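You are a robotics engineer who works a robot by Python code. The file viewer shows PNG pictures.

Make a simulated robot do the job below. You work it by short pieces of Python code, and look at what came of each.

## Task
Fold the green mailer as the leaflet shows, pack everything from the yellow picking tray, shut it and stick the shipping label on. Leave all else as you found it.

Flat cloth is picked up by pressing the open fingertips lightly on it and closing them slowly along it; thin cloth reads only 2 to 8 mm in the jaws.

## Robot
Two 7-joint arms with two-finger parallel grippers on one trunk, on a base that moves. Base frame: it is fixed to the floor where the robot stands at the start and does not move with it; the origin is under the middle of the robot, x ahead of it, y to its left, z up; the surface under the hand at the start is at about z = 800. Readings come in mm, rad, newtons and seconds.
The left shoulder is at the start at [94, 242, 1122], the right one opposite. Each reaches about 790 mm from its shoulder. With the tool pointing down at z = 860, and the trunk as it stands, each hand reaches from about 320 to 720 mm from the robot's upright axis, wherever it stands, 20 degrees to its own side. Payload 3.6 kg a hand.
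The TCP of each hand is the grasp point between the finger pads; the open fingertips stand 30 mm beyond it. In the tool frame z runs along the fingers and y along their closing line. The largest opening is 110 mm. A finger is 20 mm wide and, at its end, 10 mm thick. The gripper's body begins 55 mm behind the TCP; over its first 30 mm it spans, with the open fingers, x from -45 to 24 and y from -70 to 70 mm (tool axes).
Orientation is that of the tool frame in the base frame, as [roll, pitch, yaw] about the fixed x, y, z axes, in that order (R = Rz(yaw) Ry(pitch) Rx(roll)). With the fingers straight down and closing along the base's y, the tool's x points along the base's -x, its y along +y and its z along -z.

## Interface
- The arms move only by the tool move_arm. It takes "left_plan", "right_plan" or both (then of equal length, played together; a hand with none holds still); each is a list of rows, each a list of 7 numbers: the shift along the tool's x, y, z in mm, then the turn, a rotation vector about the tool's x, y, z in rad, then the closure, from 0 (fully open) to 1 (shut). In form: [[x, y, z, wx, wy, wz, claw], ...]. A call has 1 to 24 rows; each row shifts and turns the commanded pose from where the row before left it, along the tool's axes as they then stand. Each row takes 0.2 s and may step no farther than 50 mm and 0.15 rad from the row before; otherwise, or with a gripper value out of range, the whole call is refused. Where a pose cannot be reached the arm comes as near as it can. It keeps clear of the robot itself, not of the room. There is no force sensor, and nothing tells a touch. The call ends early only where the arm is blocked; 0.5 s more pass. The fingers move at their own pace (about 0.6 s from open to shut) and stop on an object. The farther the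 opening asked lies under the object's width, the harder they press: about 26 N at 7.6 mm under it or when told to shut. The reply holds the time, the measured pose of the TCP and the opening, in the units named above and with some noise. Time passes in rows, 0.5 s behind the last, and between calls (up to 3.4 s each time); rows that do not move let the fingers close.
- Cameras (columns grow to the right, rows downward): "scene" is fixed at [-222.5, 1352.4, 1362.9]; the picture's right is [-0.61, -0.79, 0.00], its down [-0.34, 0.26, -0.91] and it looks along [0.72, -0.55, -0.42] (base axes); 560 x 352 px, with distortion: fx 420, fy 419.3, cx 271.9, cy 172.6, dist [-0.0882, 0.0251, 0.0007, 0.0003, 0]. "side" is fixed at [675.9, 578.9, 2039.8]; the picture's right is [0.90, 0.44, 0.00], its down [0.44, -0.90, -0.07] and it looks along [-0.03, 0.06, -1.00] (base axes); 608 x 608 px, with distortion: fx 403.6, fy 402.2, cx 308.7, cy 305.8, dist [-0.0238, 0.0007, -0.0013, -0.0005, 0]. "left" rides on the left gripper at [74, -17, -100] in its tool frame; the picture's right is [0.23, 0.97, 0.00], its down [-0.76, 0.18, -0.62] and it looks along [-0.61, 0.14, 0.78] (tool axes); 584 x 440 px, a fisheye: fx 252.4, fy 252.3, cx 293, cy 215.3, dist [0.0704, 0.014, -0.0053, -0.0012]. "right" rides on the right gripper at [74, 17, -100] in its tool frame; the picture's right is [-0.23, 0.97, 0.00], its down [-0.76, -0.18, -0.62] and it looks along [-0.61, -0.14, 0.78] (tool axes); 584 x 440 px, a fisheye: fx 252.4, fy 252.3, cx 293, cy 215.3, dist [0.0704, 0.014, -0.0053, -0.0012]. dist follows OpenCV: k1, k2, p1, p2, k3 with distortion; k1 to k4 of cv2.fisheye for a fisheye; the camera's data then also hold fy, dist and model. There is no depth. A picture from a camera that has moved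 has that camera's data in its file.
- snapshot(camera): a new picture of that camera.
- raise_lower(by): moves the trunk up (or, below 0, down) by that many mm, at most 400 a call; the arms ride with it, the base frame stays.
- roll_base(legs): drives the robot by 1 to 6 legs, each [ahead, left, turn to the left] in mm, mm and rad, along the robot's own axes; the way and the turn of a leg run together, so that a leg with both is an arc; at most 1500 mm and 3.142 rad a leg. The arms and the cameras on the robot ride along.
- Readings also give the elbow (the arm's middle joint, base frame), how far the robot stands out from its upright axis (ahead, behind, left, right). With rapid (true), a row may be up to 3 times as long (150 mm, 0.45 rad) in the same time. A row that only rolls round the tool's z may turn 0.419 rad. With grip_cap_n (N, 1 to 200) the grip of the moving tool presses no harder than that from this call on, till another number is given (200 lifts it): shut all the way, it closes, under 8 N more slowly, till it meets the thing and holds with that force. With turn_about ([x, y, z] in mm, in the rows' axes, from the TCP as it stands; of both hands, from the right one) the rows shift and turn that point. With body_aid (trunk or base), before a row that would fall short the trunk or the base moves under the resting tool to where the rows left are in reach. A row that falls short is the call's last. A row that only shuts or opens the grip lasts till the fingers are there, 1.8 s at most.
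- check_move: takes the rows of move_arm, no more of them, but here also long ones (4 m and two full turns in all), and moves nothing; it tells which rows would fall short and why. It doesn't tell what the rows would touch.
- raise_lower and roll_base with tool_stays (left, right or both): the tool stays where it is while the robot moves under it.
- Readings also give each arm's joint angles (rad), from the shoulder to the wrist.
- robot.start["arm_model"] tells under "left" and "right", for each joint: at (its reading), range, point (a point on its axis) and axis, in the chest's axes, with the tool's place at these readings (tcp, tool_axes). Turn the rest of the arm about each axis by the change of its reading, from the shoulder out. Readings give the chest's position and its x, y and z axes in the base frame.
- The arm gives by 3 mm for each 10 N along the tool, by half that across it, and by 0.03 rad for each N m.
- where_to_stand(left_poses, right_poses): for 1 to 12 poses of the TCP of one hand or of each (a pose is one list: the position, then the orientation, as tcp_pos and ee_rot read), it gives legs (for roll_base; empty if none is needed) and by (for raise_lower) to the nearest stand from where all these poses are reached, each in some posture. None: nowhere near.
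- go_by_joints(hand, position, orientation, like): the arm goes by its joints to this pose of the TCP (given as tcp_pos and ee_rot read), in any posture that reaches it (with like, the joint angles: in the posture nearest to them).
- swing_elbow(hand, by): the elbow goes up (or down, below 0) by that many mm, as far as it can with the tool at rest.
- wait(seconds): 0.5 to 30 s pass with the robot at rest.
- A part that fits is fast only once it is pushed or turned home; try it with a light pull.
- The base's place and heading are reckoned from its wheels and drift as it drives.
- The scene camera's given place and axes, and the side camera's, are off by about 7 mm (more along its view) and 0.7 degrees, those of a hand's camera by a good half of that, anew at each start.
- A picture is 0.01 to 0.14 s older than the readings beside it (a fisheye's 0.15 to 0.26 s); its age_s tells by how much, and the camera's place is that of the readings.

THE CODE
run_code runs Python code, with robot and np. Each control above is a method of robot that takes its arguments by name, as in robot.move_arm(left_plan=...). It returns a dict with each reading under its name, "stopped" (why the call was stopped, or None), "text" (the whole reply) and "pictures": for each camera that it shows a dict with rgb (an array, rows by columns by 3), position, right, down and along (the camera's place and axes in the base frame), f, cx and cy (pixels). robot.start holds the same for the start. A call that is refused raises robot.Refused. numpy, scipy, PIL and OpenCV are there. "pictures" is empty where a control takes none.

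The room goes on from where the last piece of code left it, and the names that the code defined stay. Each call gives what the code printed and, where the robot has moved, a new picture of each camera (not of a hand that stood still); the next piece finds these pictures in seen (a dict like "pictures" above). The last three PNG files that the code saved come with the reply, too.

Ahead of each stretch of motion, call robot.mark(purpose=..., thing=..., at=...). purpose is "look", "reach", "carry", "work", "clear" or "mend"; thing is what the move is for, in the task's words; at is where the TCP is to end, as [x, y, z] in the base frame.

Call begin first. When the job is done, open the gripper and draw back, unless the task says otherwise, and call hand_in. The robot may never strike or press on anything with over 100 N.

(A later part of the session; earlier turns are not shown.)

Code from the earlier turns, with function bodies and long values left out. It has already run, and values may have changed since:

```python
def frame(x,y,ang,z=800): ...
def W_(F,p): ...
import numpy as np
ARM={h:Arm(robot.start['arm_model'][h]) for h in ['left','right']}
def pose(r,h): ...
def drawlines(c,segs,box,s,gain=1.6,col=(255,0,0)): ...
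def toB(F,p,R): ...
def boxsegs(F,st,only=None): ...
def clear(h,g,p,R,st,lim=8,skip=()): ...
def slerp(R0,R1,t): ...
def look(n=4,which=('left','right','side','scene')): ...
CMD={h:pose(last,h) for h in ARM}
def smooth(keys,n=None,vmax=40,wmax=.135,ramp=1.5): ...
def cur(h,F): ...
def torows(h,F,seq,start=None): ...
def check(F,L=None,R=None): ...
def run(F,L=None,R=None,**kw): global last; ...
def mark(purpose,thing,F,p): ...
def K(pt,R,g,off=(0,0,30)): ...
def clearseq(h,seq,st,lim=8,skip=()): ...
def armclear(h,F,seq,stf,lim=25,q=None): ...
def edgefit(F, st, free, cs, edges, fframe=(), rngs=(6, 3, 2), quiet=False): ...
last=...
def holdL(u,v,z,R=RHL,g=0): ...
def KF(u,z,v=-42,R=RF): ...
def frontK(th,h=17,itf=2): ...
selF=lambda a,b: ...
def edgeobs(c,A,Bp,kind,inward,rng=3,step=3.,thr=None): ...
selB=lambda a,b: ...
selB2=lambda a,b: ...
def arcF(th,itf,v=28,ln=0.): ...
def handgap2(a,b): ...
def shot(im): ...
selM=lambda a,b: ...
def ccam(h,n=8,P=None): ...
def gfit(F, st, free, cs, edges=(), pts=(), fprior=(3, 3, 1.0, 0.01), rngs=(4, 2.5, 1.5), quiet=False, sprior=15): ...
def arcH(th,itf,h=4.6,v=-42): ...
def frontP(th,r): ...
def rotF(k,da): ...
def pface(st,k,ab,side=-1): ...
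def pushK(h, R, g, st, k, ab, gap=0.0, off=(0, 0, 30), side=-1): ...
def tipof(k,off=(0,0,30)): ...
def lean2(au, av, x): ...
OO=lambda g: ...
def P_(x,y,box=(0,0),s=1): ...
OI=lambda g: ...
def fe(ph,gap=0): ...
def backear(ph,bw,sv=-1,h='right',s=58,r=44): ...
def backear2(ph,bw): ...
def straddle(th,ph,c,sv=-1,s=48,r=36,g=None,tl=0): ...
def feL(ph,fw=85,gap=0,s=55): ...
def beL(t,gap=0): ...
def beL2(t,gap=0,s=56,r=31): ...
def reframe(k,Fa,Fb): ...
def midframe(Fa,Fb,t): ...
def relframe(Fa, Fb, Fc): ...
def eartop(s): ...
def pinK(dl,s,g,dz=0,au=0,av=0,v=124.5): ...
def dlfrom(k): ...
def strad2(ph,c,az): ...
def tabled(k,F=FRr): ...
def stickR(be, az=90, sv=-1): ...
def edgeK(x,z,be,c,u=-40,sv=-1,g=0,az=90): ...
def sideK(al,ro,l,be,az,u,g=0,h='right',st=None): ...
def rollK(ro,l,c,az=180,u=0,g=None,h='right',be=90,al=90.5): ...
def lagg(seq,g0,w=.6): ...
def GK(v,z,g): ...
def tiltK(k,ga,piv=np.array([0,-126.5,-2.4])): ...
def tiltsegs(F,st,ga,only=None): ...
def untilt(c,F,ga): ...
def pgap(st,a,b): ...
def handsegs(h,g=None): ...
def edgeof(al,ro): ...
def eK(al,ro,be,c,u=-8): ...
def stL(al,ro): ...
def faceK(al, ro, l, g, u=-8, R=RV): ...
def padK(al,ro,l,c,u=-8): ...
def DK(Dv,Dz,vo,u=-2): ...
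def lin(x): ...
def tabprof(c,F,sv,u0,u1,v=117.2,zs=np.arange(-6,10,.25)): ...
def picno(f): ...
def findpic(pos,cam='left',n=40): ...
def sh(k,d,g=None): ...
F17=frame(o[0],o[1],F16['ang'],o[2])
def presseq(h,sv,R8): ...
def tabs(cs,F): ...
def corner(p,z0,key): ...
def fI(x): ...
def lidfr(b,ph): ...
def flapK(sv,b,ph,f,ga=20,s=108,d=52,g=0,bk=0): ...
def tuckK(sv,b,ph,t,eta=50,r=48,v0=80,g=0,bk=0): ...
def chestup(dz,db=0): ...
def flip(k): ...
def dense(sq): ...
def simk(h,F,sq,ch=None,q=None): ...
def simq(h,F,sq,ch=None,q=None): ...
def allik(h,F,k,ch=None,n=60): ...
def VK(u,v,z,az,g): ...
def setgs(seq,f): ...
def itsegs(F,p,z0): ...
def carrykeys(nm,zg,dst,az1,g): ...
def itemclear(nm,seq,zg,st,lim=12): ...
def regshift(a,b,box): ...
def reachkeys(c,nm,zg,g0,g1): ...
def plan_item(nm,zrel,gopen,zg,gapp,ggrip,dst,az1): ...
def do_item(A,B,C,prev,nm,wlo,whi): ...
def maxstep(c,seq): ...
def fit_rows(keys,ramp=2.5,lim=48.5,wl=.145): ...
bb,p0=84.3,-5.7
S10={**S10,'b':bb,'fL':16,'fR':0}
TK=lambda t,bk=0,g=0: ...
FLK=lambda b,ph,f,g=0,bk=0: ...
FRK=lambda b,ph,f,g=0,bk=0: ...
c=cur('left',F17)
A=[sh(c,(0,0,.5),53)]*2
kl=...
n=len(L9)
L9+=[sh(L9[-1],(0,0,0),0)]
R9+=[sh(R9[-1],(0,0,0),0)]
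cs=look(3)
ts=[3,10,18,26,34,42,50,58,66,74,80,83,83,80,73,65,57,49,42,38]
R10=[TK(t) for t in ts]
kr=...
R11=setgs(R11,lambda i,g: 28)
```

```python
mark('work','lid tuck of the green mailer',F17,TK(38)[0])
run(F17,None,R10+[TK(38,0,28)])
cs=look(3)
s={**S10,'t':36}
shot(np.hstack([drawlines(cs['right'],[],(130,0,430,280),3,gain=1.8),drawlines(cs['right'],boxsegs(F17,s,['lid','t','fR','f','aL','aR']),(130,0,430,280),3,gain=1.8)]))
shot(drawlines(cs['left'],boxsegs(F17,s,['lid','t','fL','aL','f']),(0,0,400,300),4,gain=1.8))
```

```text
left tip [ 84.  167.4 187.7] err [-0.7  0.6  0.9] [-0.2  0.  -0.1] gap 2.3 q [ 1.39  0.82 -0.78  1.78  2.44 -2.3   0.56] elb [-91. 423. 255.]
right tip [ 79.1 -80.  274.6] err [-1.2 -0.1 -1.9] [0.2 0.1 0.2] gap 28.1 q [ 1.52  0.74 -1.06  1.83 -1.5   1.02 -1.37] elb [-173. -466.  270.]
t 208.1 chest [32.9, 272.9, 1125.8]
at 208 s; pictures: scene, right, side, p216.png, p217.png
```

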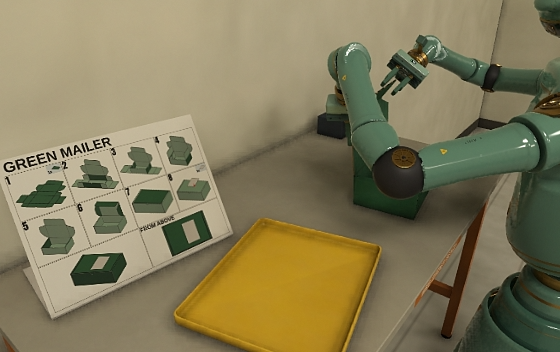

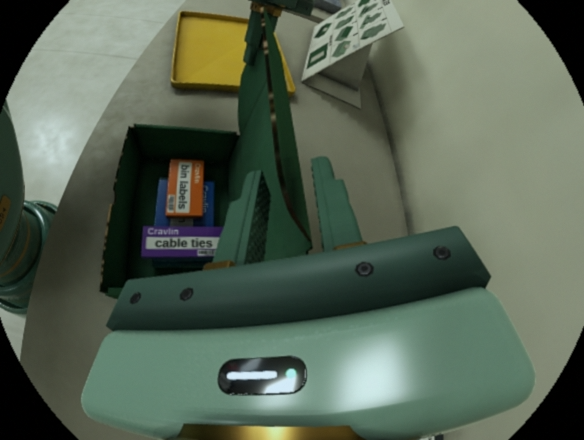

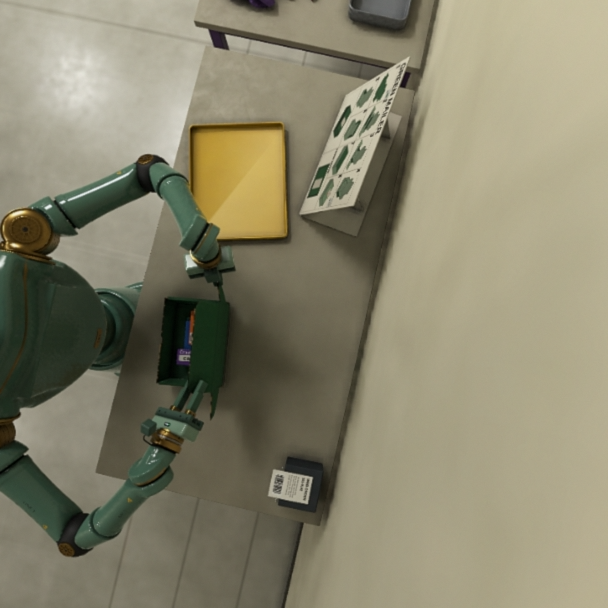

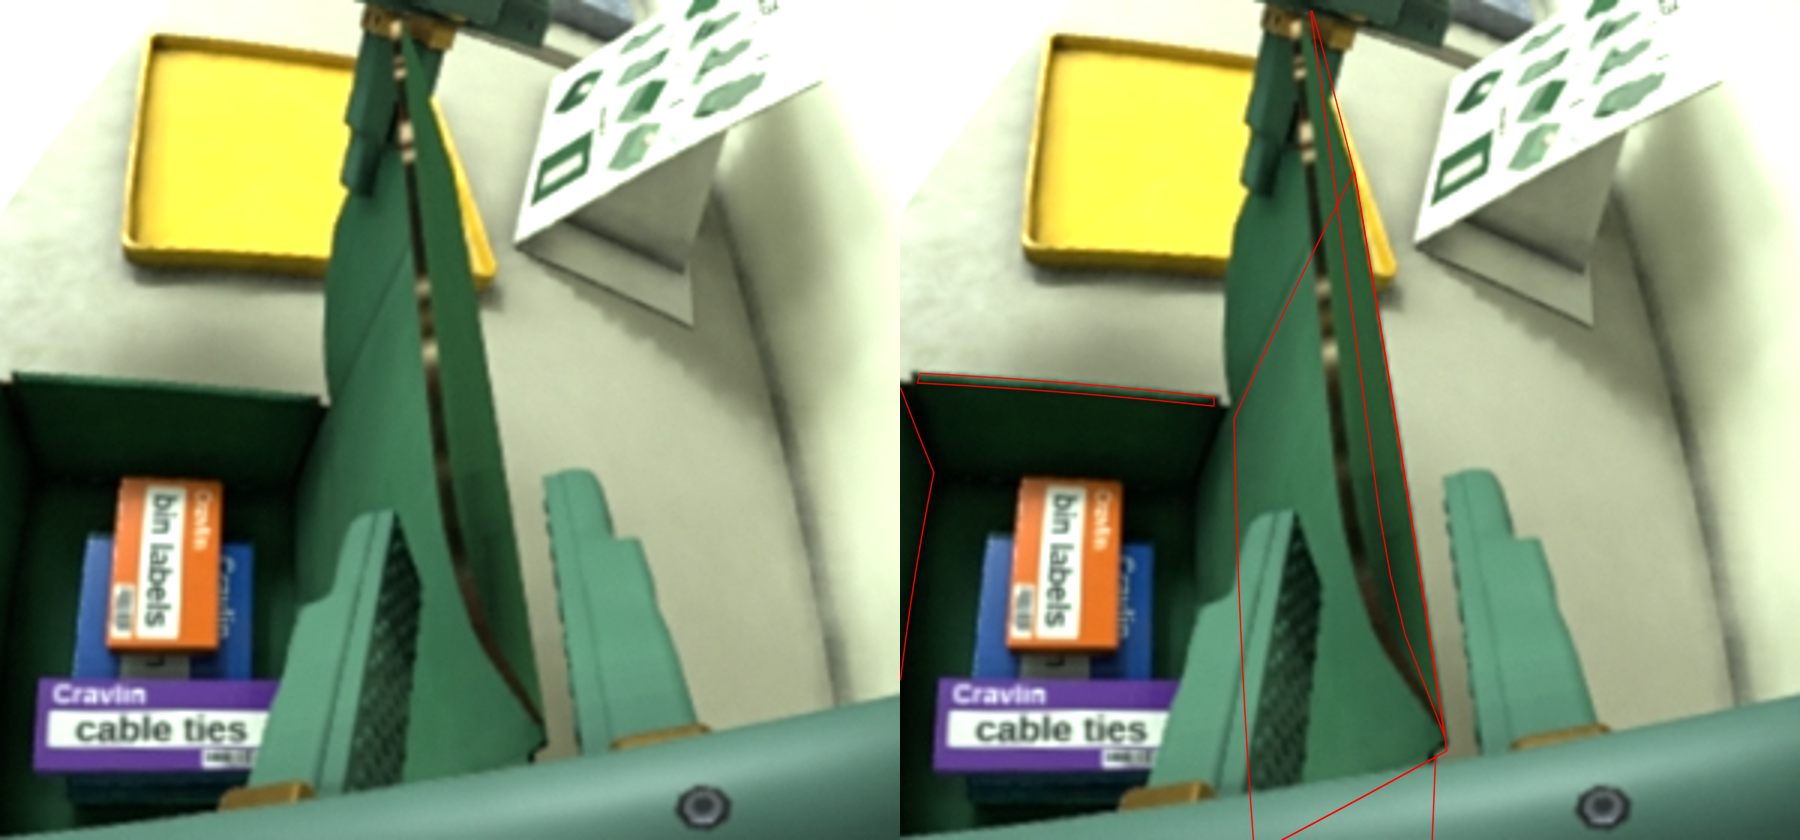

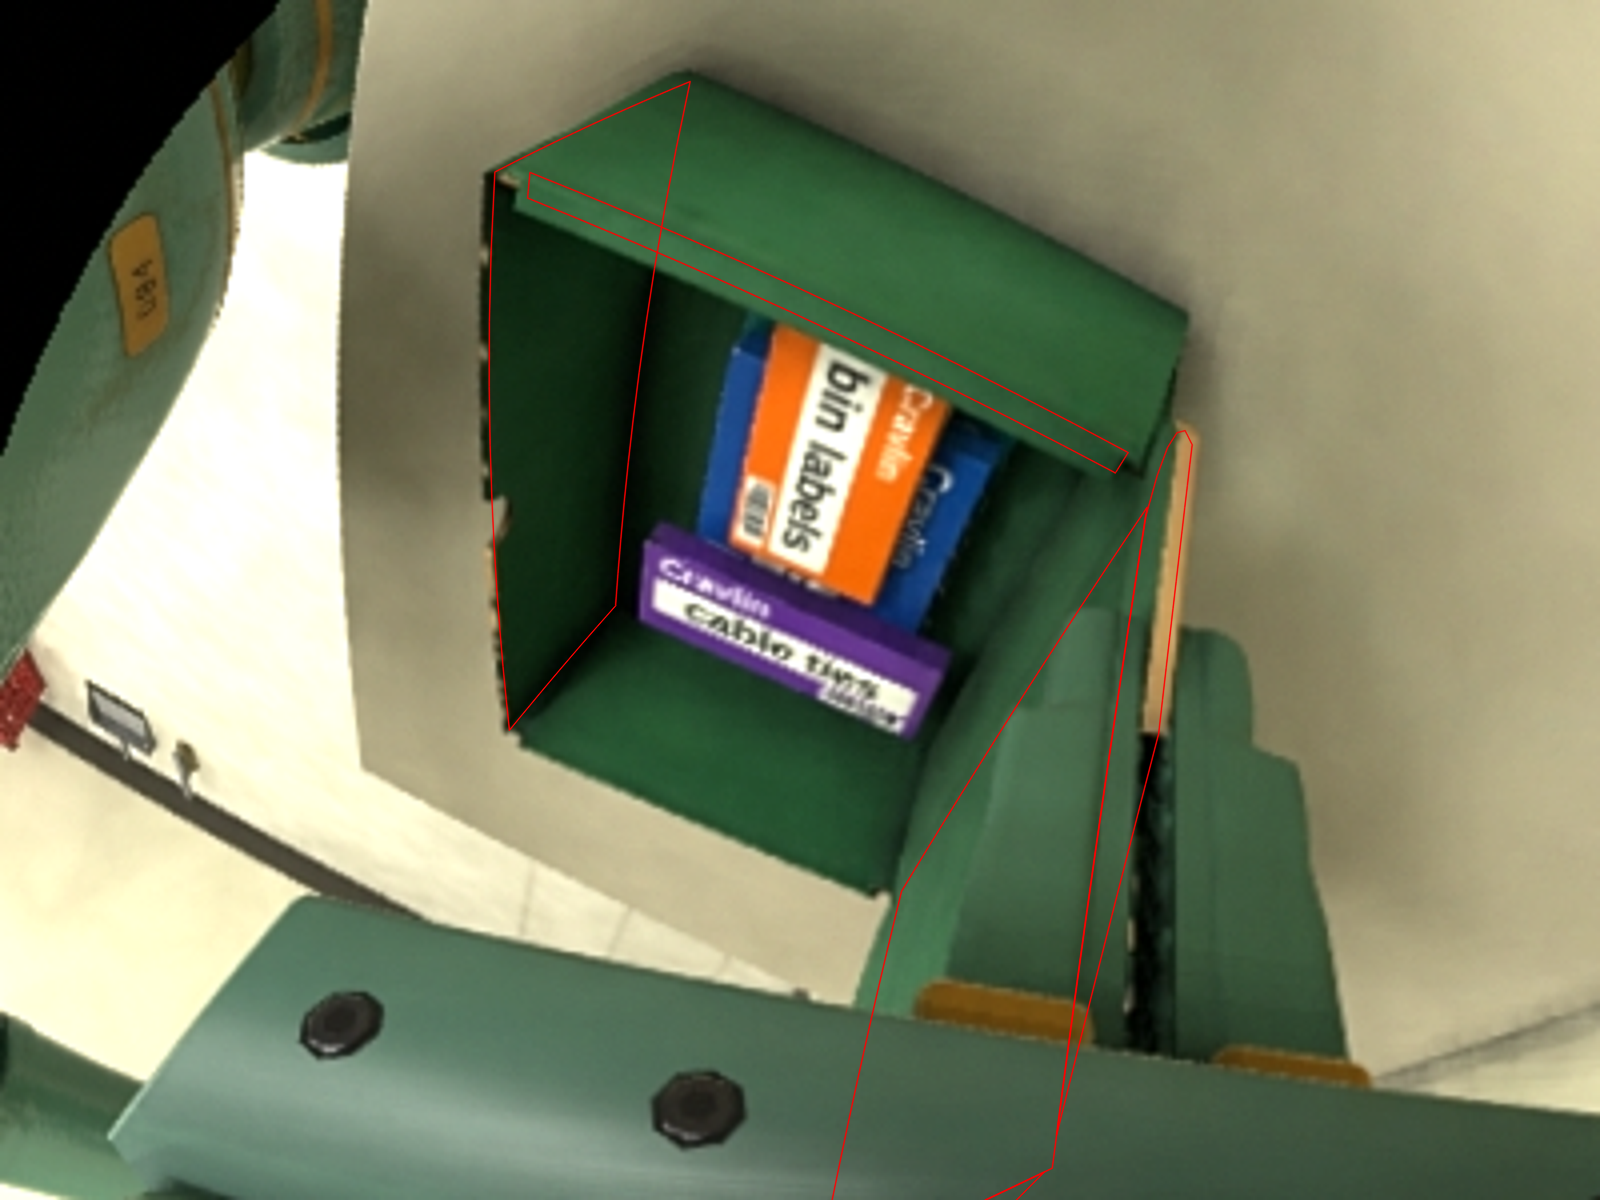

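```python
S11={**S10,'t':41}
R11=fit_rows([cur('right',F17)]+kr[1:],ramp=1.5); R11=setgs(R11,lambda i,g: 28); R11+=[sh(R11[-1],(0,0,0),0)]
clearseq('right',R11[:-1],S11,9); print(maxstep(cur('right',F17),R11))
def stlid(b,ph,fl,fr,t): return {**S11,'b':b,'lid':90+ph-b,'fL':fl,'fR':fr,'t':t}
for b,ph,f in [(bb,p0,30),(bb,p0,60),(bb,p0,80),(bb,p0,93),(91,20,93),(91,44,93)]:
    s=stlid(b,ph,f,f,41); l=FLK(b,ph,f); r=FRK(b,ph,f)
    print(ph,f,'L',clear('left',0,l[0],l[1],s,12,('fL',)),'R',clear('right',0,r[0],r[1],s,12,('fR',)),handgap2(l,r))
DU=160
def foldplan(DU,phe,fe=93):
    Ls,Rs=[],[]
    for x in np.cumsum([.4,.8]+[1]*10+[.8,.4])/12.4:
        Ls.append(FLK(bb,p0,16+(fe-16)*x)); Rs.append(FRK(bb,p0,fe*x))
    for x in np.cumsum([.4,.8]+[1]*6+[.8,.4])/8.4:
        ph=p0+(phe-p0)*x; b=bb+(91-bb)*min(1,(ph-p0)/22); d=(DU*x,0,0)
        Ls.append(sh(FLK(b,ph,fe),d)); Rs.append(sh(FRK(b,ph,fe),d))
    return Ls,Rs
for DU,phe in ((160,44),(130,42),(190,46)):
    Lf,Rf=foldplan(DU,phe); print(DU,phe,maxstep(cur('left',F17),Lf),maxstep(R11[-1],Rf))
    idx=[1,3,5,7,9,11,13,15,17,18,19,20,21,22,23]
    check(F17,[cur('left',F17)]*6+[Lf[i] for i in idx],[R11[i] for i in (1,3,5,7,9,len(R11)-1)]+[Rf[i] for i in idx])
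```

```text
right 0 ['t:tip-:8']
(np.float64(31.885172701872712), np.float64(0.13746454283085494))
-5.7 30 L [] R [] {'cam/motor': 238, 'body/body': 249, 'strut/motor': 269}
-5.7 60 L ['t:motor:8'] R ['t:body:12'] {'body/body': 158, 'neck/body': 196, 'motor/body': 208}
-5.7 80 L ['t:motor:-1'] R ['t:body:2'] {'body/body': 108, 'neck/body': 146, 'motor/body': 153}
-5.7 93 L ['t:motor:-6'] R ['t:body:-5'] {'body/body': 75, 'neck/body': 107, 'motor/body': 116}
20 93 L ['t:motor:-6'] R ['t:body:-5'] {'body/body': 75, 'neck/body': 107, 'motor/body': 116}
44 93 L ['t:motor:-6'] R ['t:body:-5'] {'body/body': 75, 'neck/body': 107, 'motor/body': 116}
160 44 (np.float64(17.460183564119863), np.float64(0.10837931645448683)) (np.float64(16.92786748736425), np.float64(0.13089969389957504))
left 21 rows, max step 18.2 0.217
right 21 rows, max step 47.5 0.275
every row is in reach
130 42 (np.float64(14.740234051637021), np.float64(0.10837931645448683)) (np.float64(14.244256150520702), np.float64(0.13089969389957504))
left 21 rows, max step 15.8 0.217
right 21 rows, max step 47.5 0.275
every row is in reach
190 46 (np.float64(20.516477900332376), np.float64(0.10837931645448683)) (np.float64(19.957191848791922), np.float64(0.13089969389957504))
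left 21 rows, max step 22.0 0.217
right 21 rows, max step 47.5 0.275
every row is in reach
at 208 s; pictures: scene, side
```

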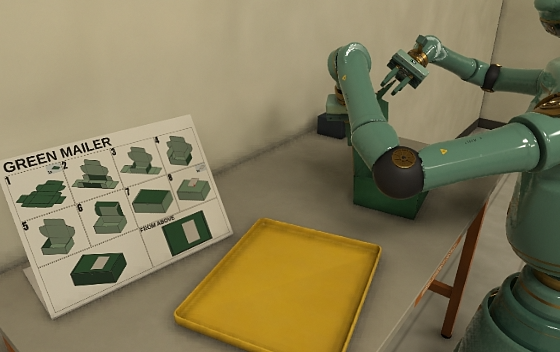

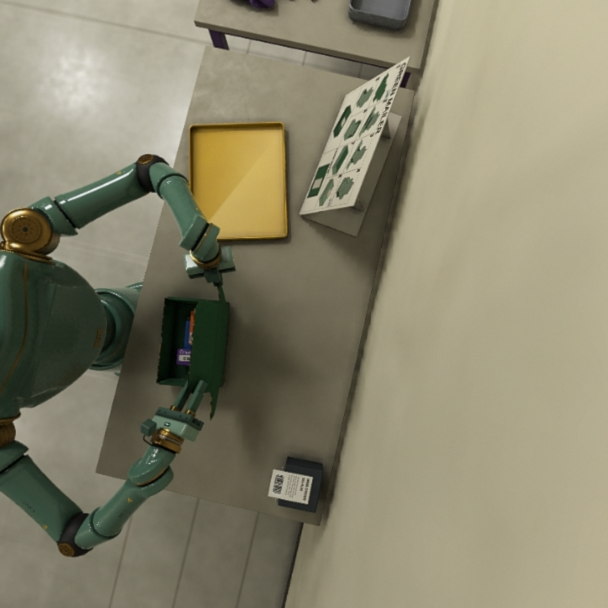

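```python
for ga in (12,14):
    FRK=lambda b,ph,f,g=0,bk=0,ga=ga: flip(flapK(-1,b,ph,f,ga=ga,d=56,s=107,g=g,bk=bk))
    kr=[cur('right',F17),TK(39,42,28),K([88,-162,268],slerp(TK(39)[1],FRK(bb,p0,0)[1],.6),28),FRK(bb,p0,0,28,42),FRK(bb,p0,0,28,0)]
    R11=fit_rows(kr,ramp=1.5); R11=setgs(R11,lambda i,g: 28); R11+=[sh(R11[-1],(0,0,0),0)]; clearseq('right',R11[:-1],S11,7)
    r=FRK(91,44,93); print(ga,clear('right',0,r[0],r[1],stlid(91,44,93,93,41),12,('fR',)))
    Lf,Rf=foldplan(160,44)
    check(F17,[cur('left',F17)]*6+[Lf[i] for i in idx]+[sh(FLK(91,44,93,20,50),(160,0,0))],[R11[i] for i in (1,3,5,7,8,len(R11)-1)]+[Rf[i] for i in idx]+[sh(FRK(91,44,93,20,50),(160,0,0))])
```

```text
12 ['t:body:-1']
left 22 rows, max step 50.0 0.217
right 22 rows, max step 50.0 0.274
every row is in reach
14 ['t:body:3']
left 22 rows, max step 50.0 0.217
right 22 rows, max step 50.0 0.268
every row is in reach
at 208 s; pictures: scene, side
```

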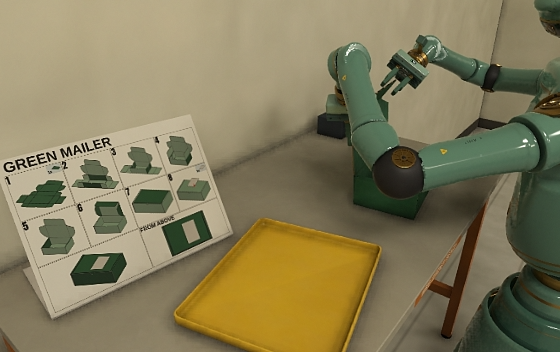

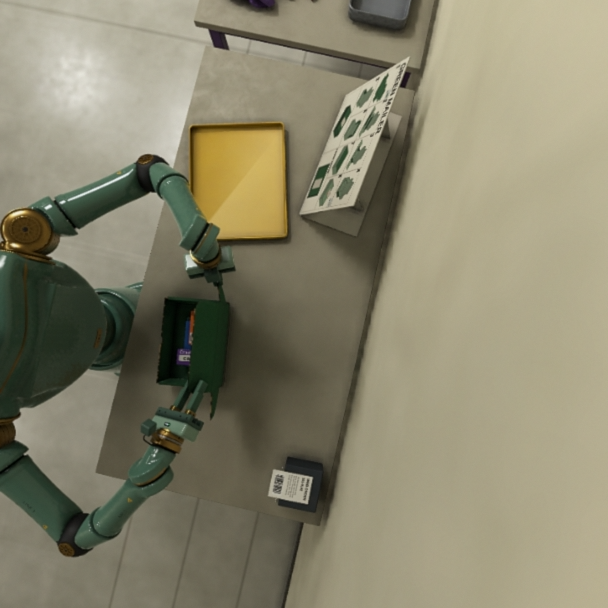

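```python
mark('reach','right lid flap of the green mailer',F17,R11[-1][0])
if not run(F17,None,R11) and 1.5<last['right_finger_gap']<3.5:
    mark('work','lid flaps of the green mailer',F17,Rf[13][0]); run(F17,Lf[:14],Rf[:14])
cs=look(3)
s=stlid(bb,p0,93,93,41)
shot(drawlines(cs['left'],boxsegs(F17,s,['lid','t','fL','fR','aL','aR','f']),(0,0,450,300),3.5,gain=1.8))
shot(drawlines(cs['right'],boxsegs(F17,s,['lid','t','fL','fR','aL','aR','f']),(100,0,550,300),3.5,gain=1.8))
```

```text
left tip [ 84.  167.6 187.7] err [-0.8  0.9  0.9] [-0.2  0.  -0.1] gap 2.3 q [ 1.39  0.82 -0.78  1.78  2.44 -2.3   0.56] elb [-93. 423. 258.]
right tip [  98.5 -169.2  184.3] err [-1.2  0.8 -0.9] [0.  0.3 0.1] gap 2.1 q [ 1.95  0.46 -1.61  1.29 -1.8   1.9  -1.44] elb [-115. -388.  369.]
t 211.2 chest [33.0, 273.1, 1125.9]
left tip [ 45.7 111.3 191.4] err [0.5 0.  0.7] [0.2 0.1 0.3] gap 2.3 q [ 1.85  0.71 -1.36  2.07  2.26 -2.2   2.28] elb [-58. 388. 343.]
right tip [  42.2 -111.5  189.5] err [-2.  -0.4 -1.3] [-0.1  0.2  0.1] gap 2.0 q [ 1.96  0.39 -1.51  1.75 -2.19  2.    0.63] elb [-105. -369.  372.]
t 214.5 chest [33.1, 273.2, 1125.5]
at 214 s; pictures: scene, right, left, side, p218.png, p219.png
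```

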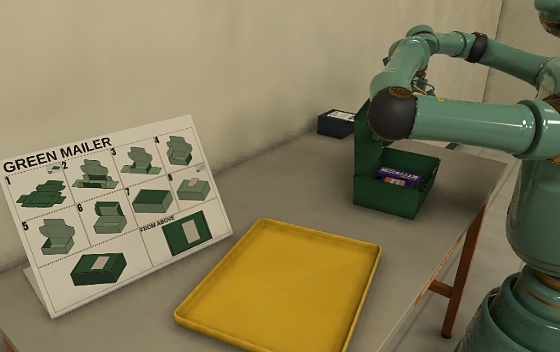

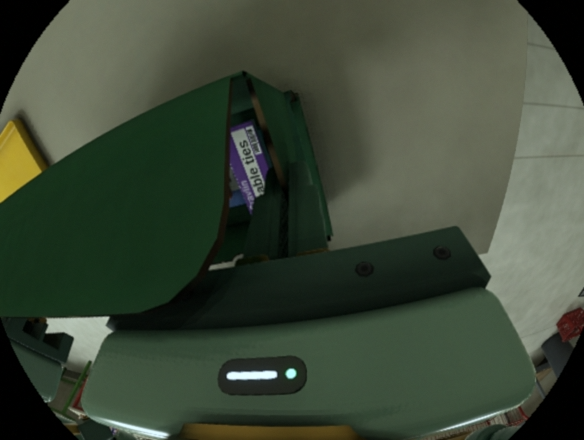

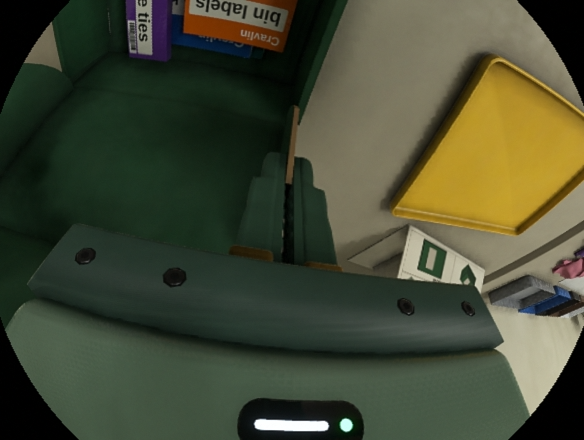

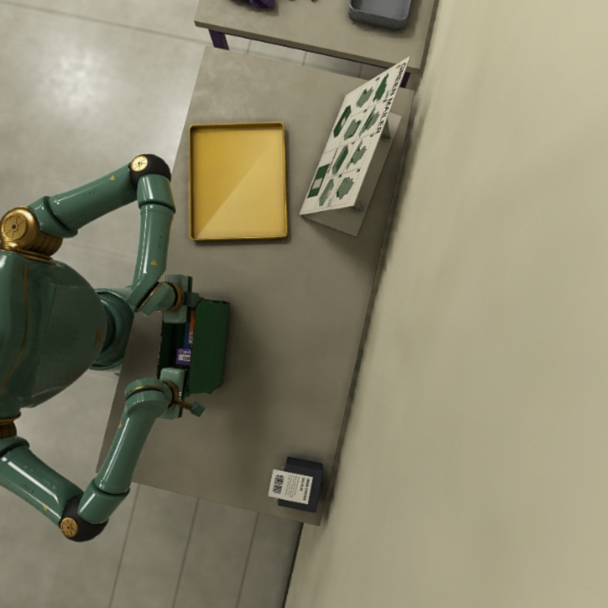

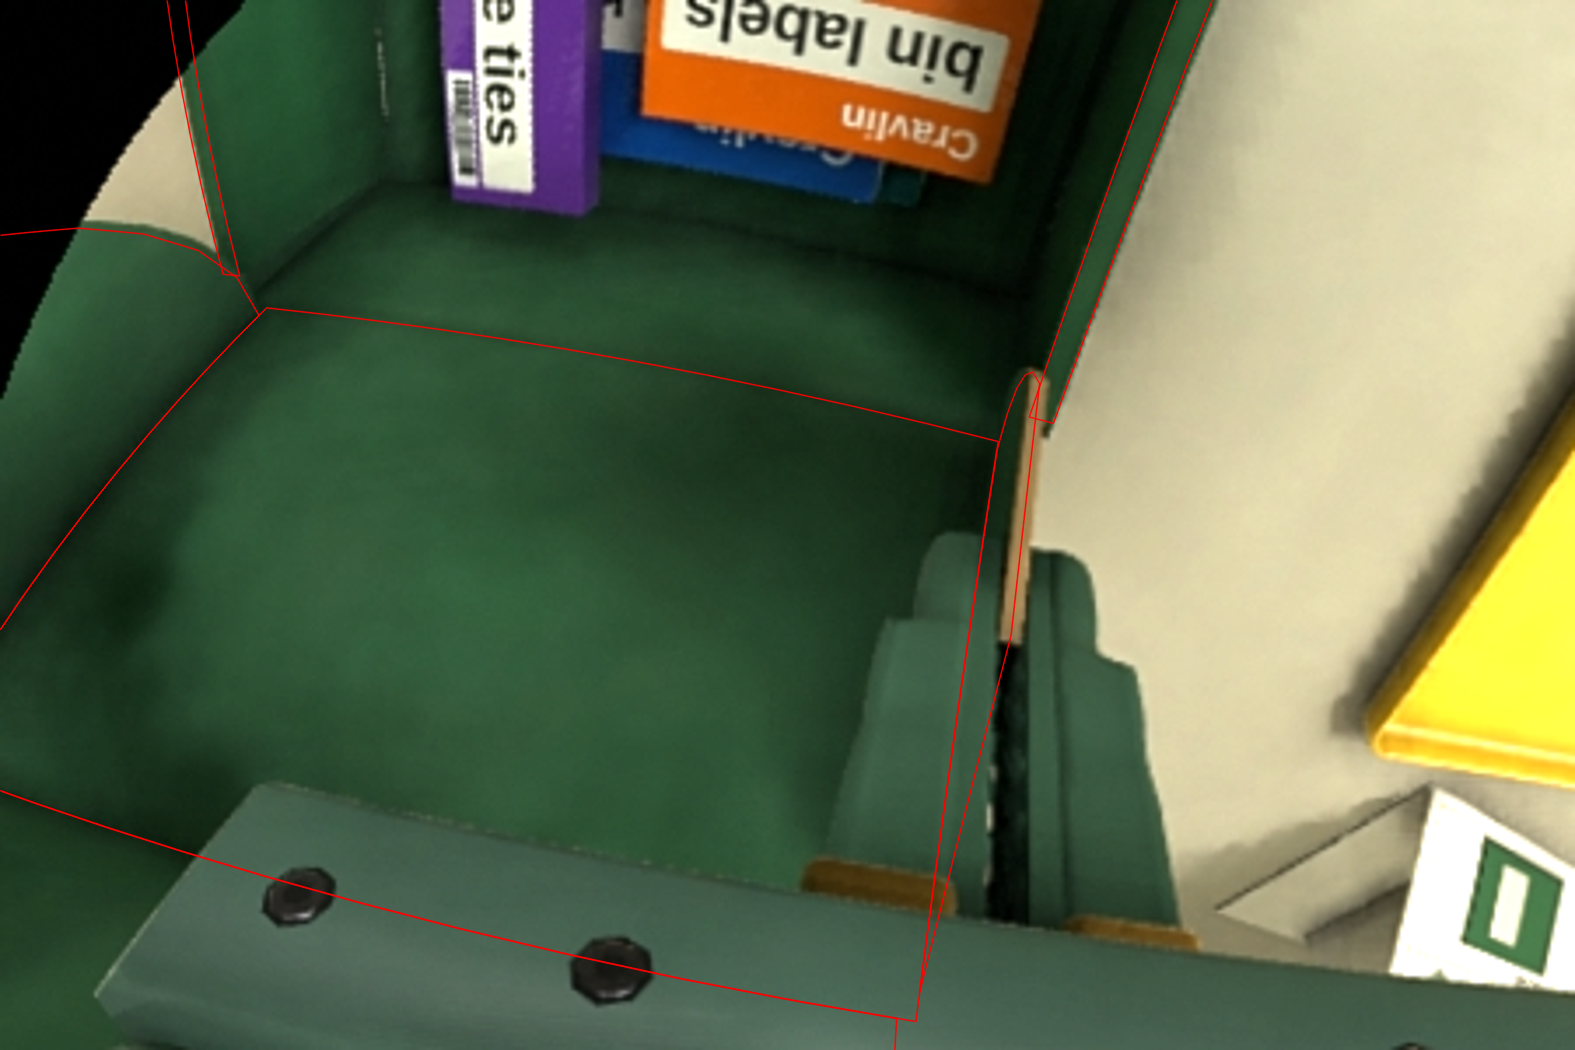

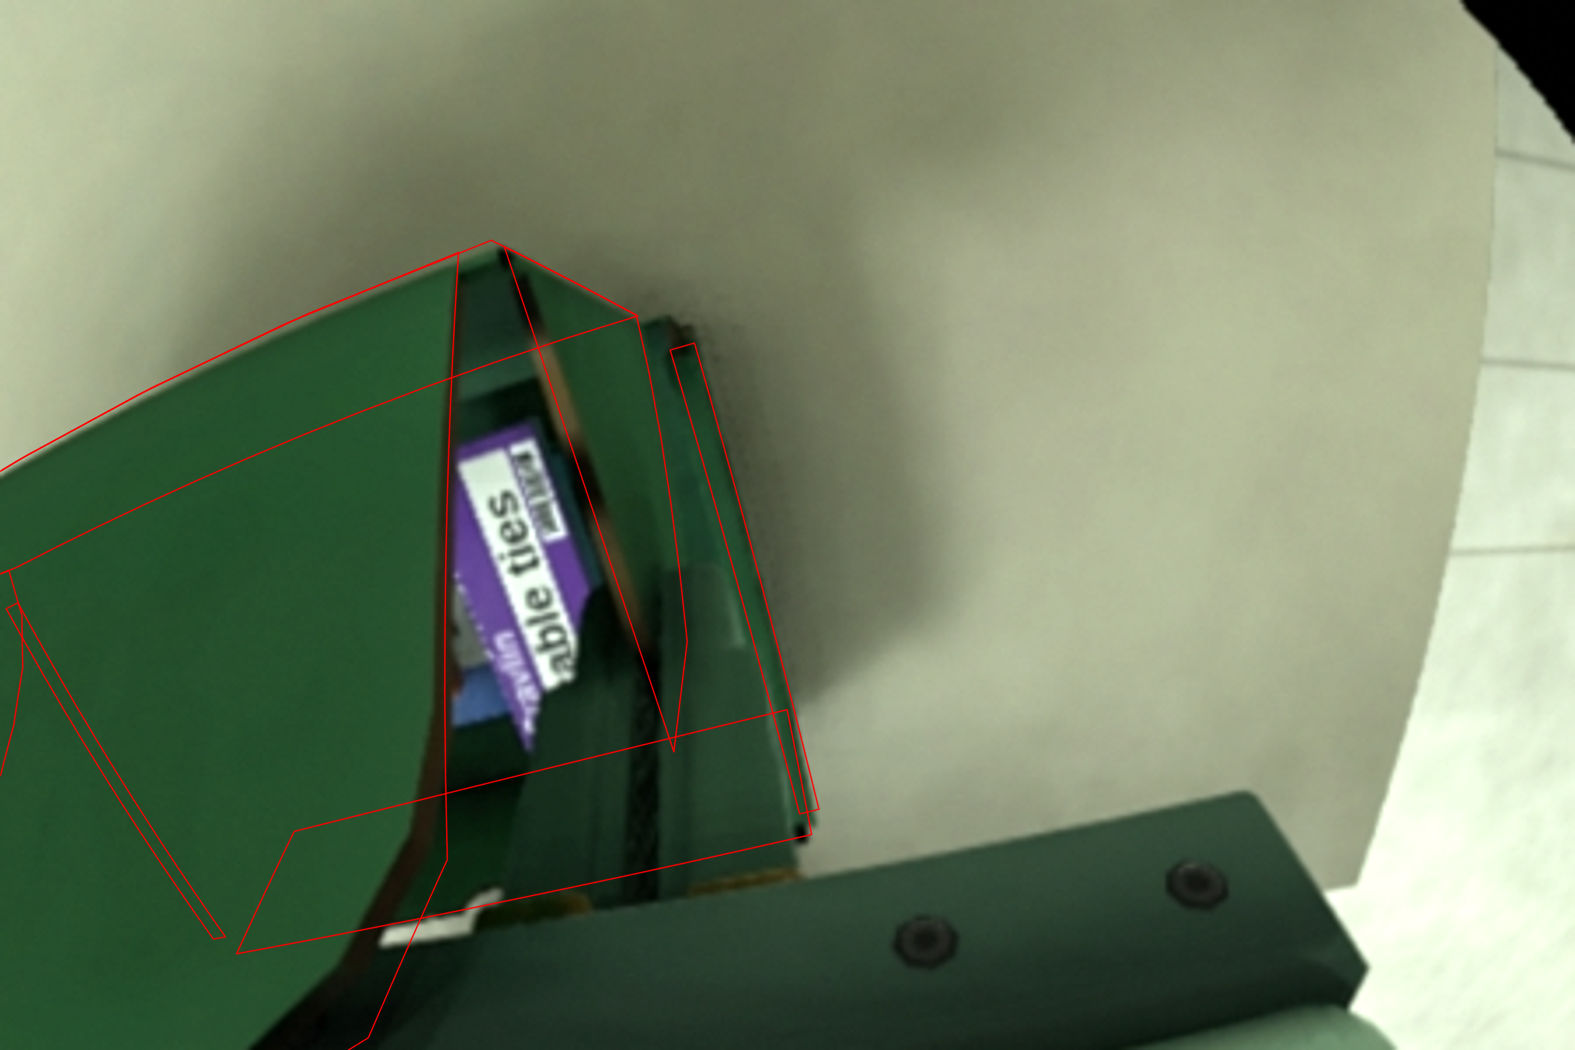

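```python
Lf,Rf=foldplan(160,44)
txt=robot.check_move(left_plan=torows('left',F17,Lf[14:]),right_plan=torows('right',F17,Rf[14:]))['text']; print(txt)
if txt.startswith('every row'):
    mark('work','lid of the green mailer',F17,Rf[-1][0]); run(F17,Lf[14:],Rf[14:])
o=W_(F17,[160,0,0]); F18=frame(o[0],o[1],F17['ang'],o[2])
cs=look(3)
s=stlid(91,44,93,93,39)
shot(drawlines(cs['left'],boxsegs(F18,s,['lid','t','fL','fR','aL','aR','f']),(0,0,450,300),3.5,gain=2.2))
shot(drawlines(cs['right'],boxsegs(F18,s,['lid','t','fL','fR','aL','aR','f','sR']),(100,0,550,300),3.5,gain=1.8))
shot(drawlines(cs['scene'],boxsegs(F18,s,['lid','t','fL','sL','f']),(290,90,430,220),9,gain=1.5))
```

```text
every row is in reach
left tip [120.6 109.2 135. ] err [-6.  -2.3 16. ] [-0.8 -2.1  1.2] gap 4.0 q [ 1.39  0.73 -1.53  2.27  0.76 -2.08  2.36] elb [-76. 394. 228.]
right tip [ 115.7 -107.6  128.6] err [-9.8  3.6 11.1] [-0.9 -0.5  0.3] gap 2.8 q [ 2.43 -0.06 -2.56  2.05 -2.87  1.16  2.28] elb [-127. -237.  489.]
t 217.0 chest [27.9, 271.1, 1128.4]
at 218 s; pictures: scene, right, left, side, p220.png, p221.png, p222.png
```

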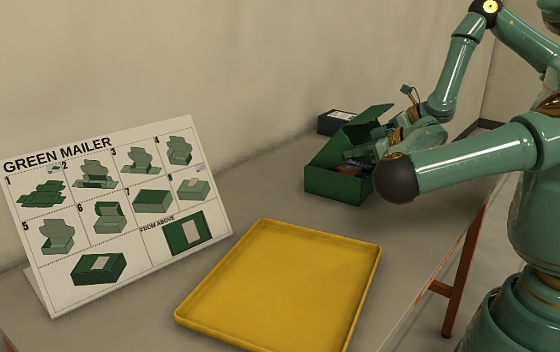

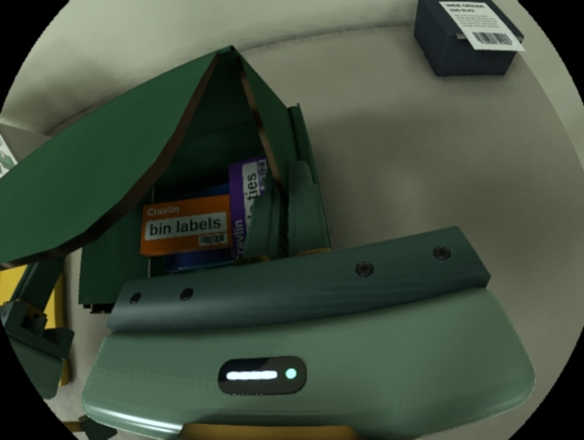

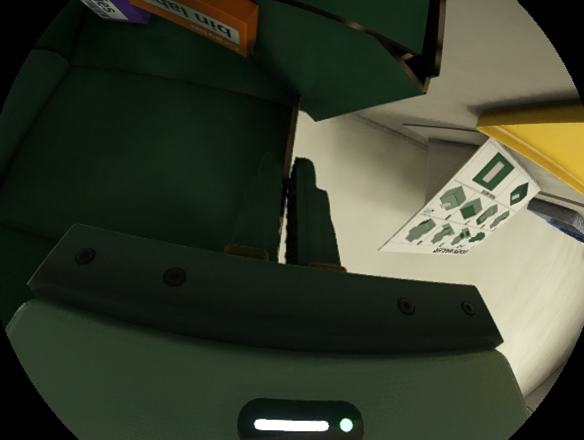

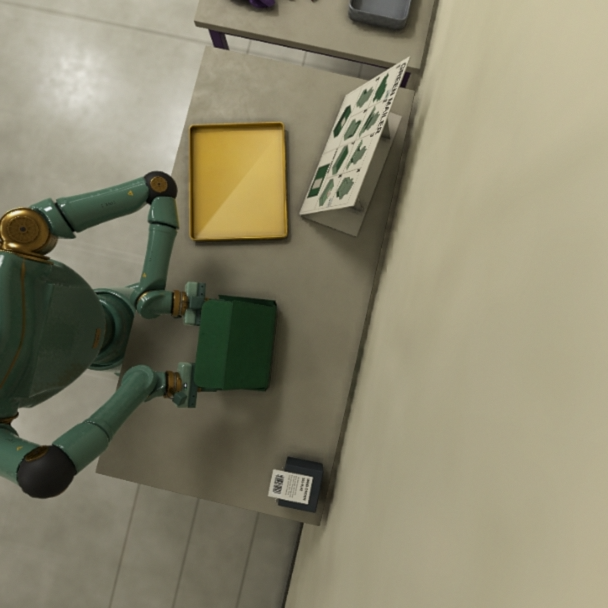

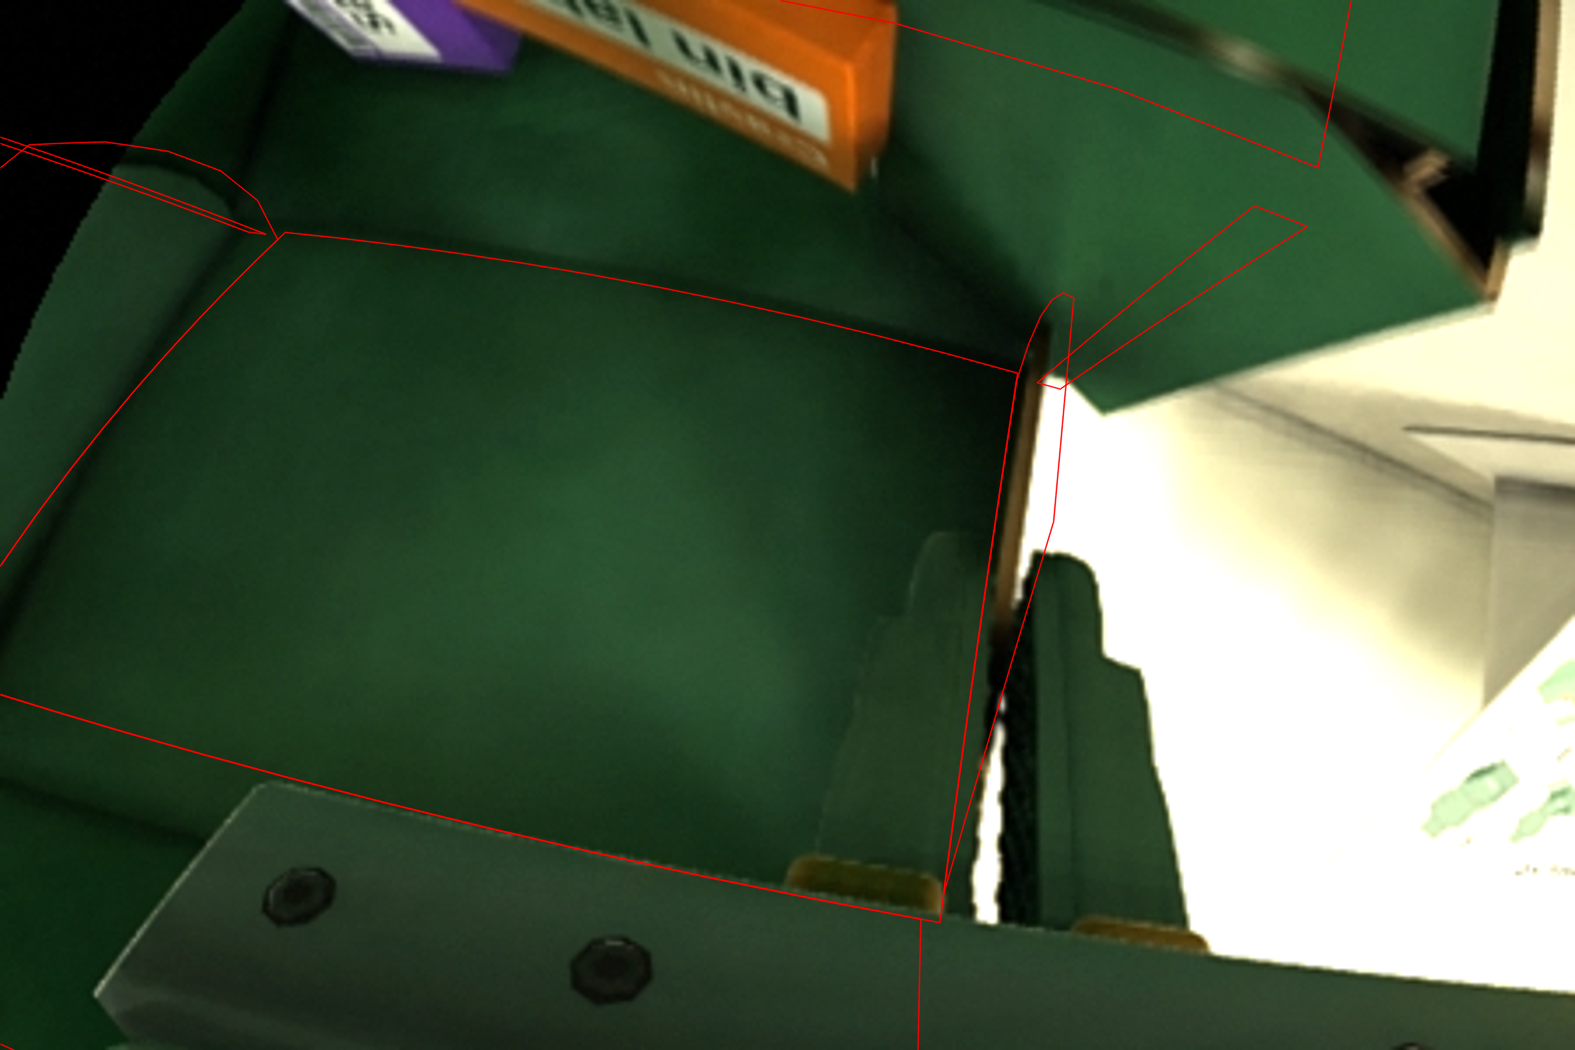

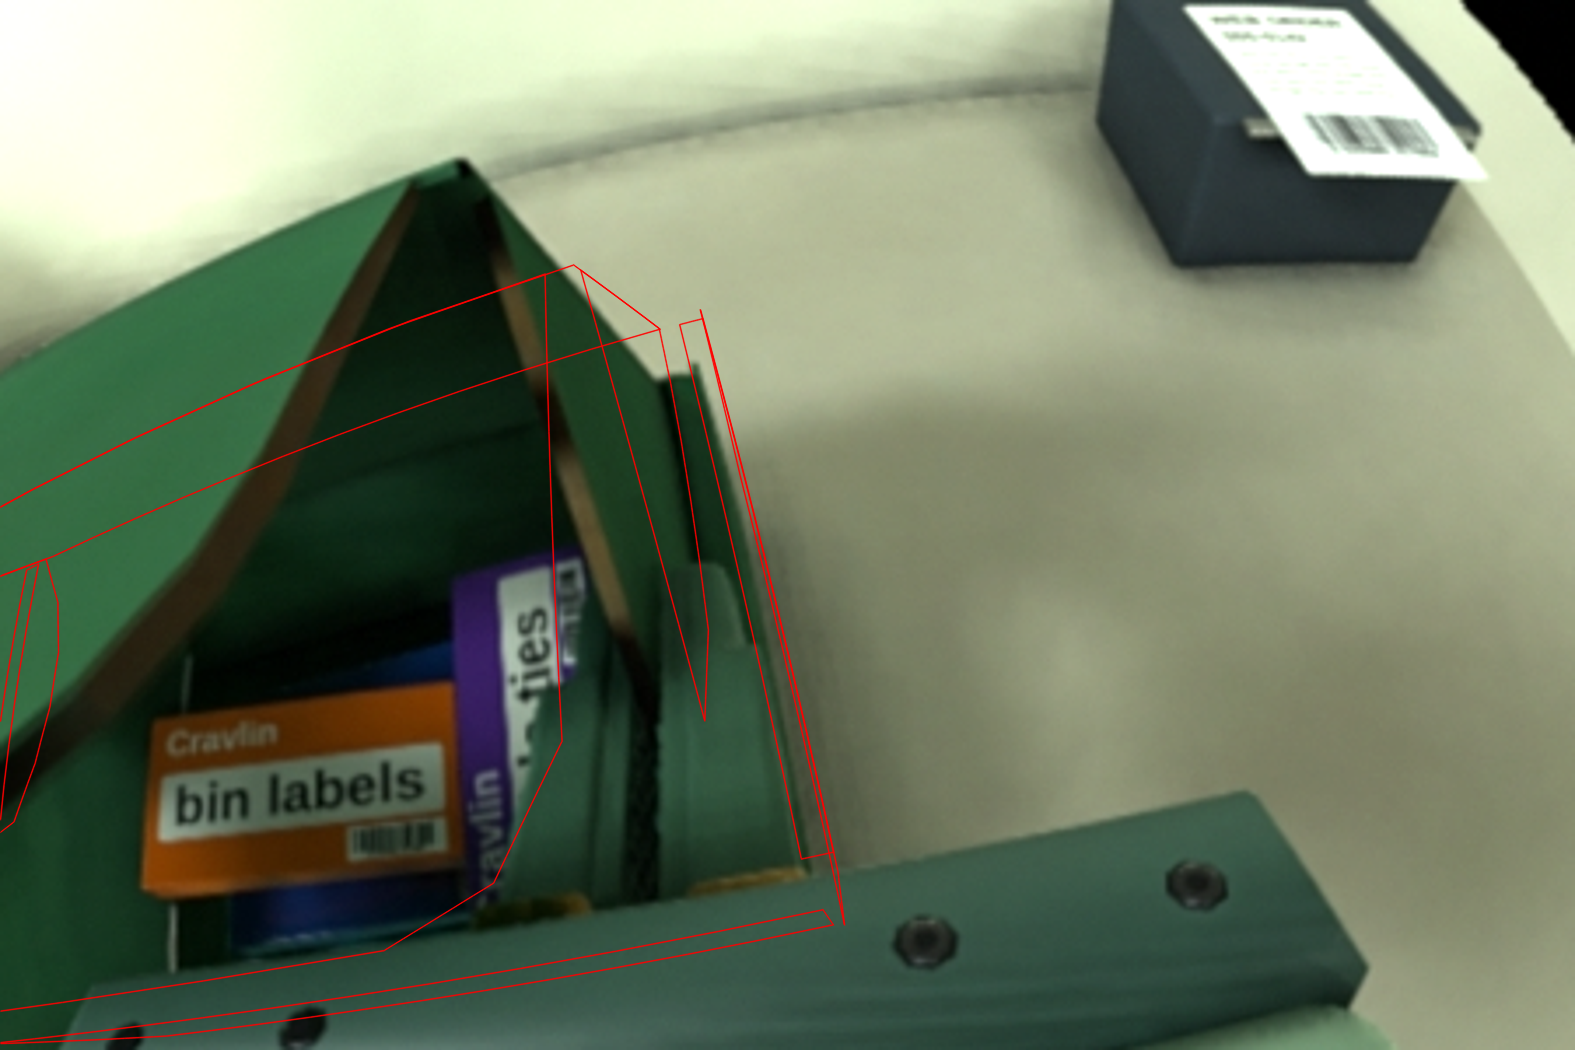

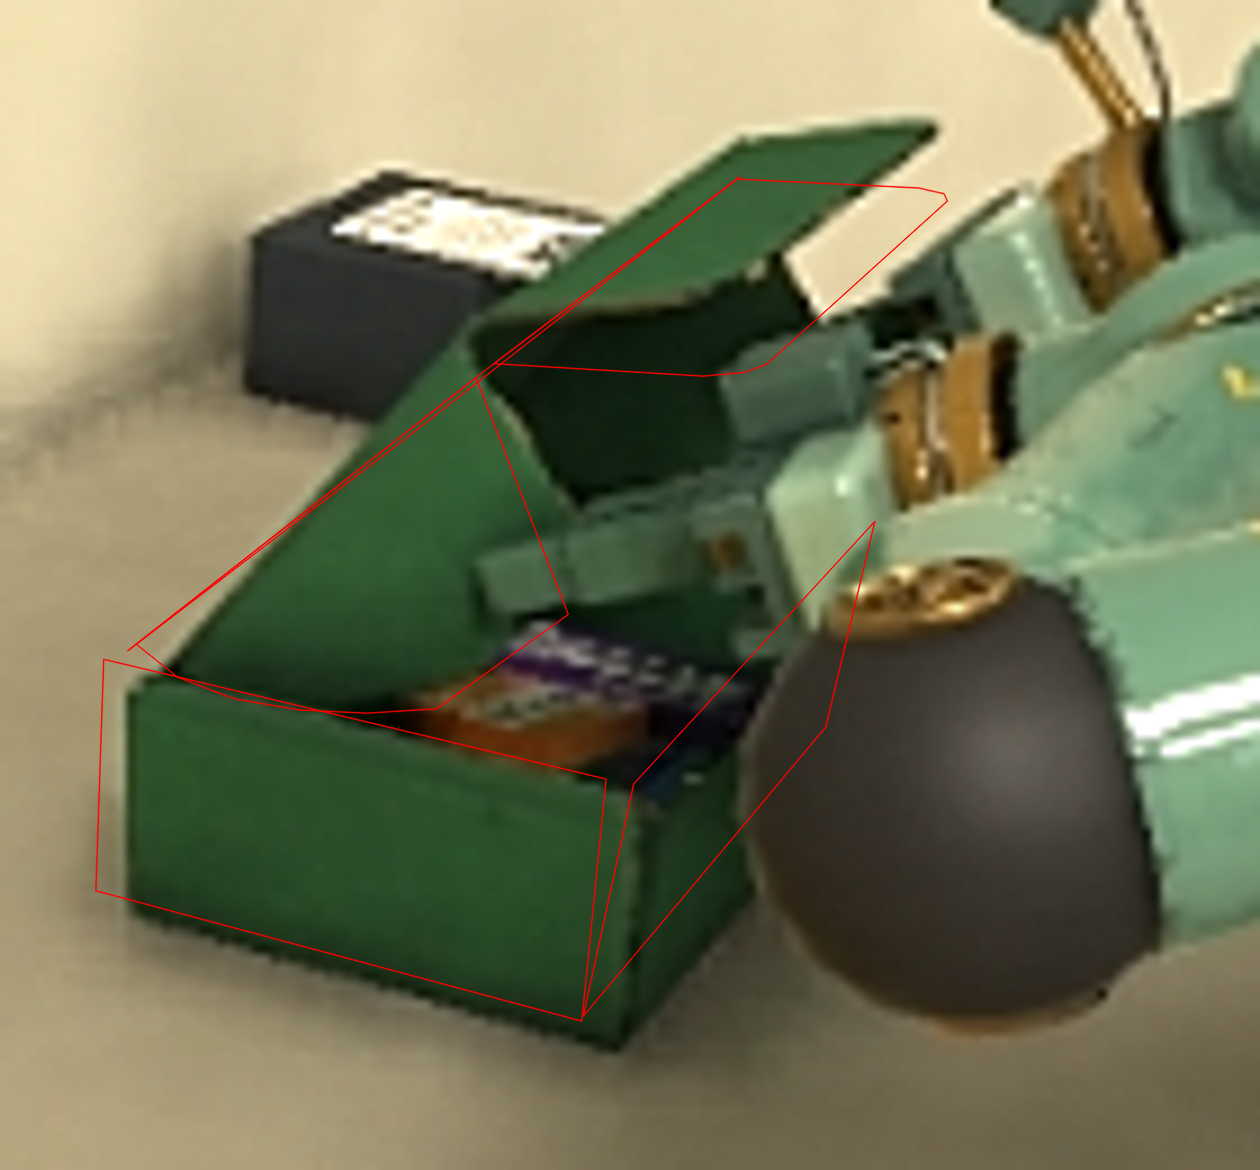

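```python
cs=look(6)
shot(drawlines(cs['side'],[],(175,275,290,415),9,gain=2.0))
shot(drawlines(cs['left'],[],(0,0,460,160),4,gain=3.5))
shot(drawlines(cs['right'],[],(60,80,360,330),6,gain=3.0))
for h in ARM:
    p,R=toB(F17,*pose(last,h)); pc,Rc=toB(F17,*CMD[h]); print(h,'err in tool axes',(R.T@(p-pc)).round(1))
```

```text
left err in tool axes [-12.1  -2.8 -12. ]
right err in tool axes [  4.2  -3.5 -14.2]
at 218 s; pictures: p223.png, p224.png, p225.png
```

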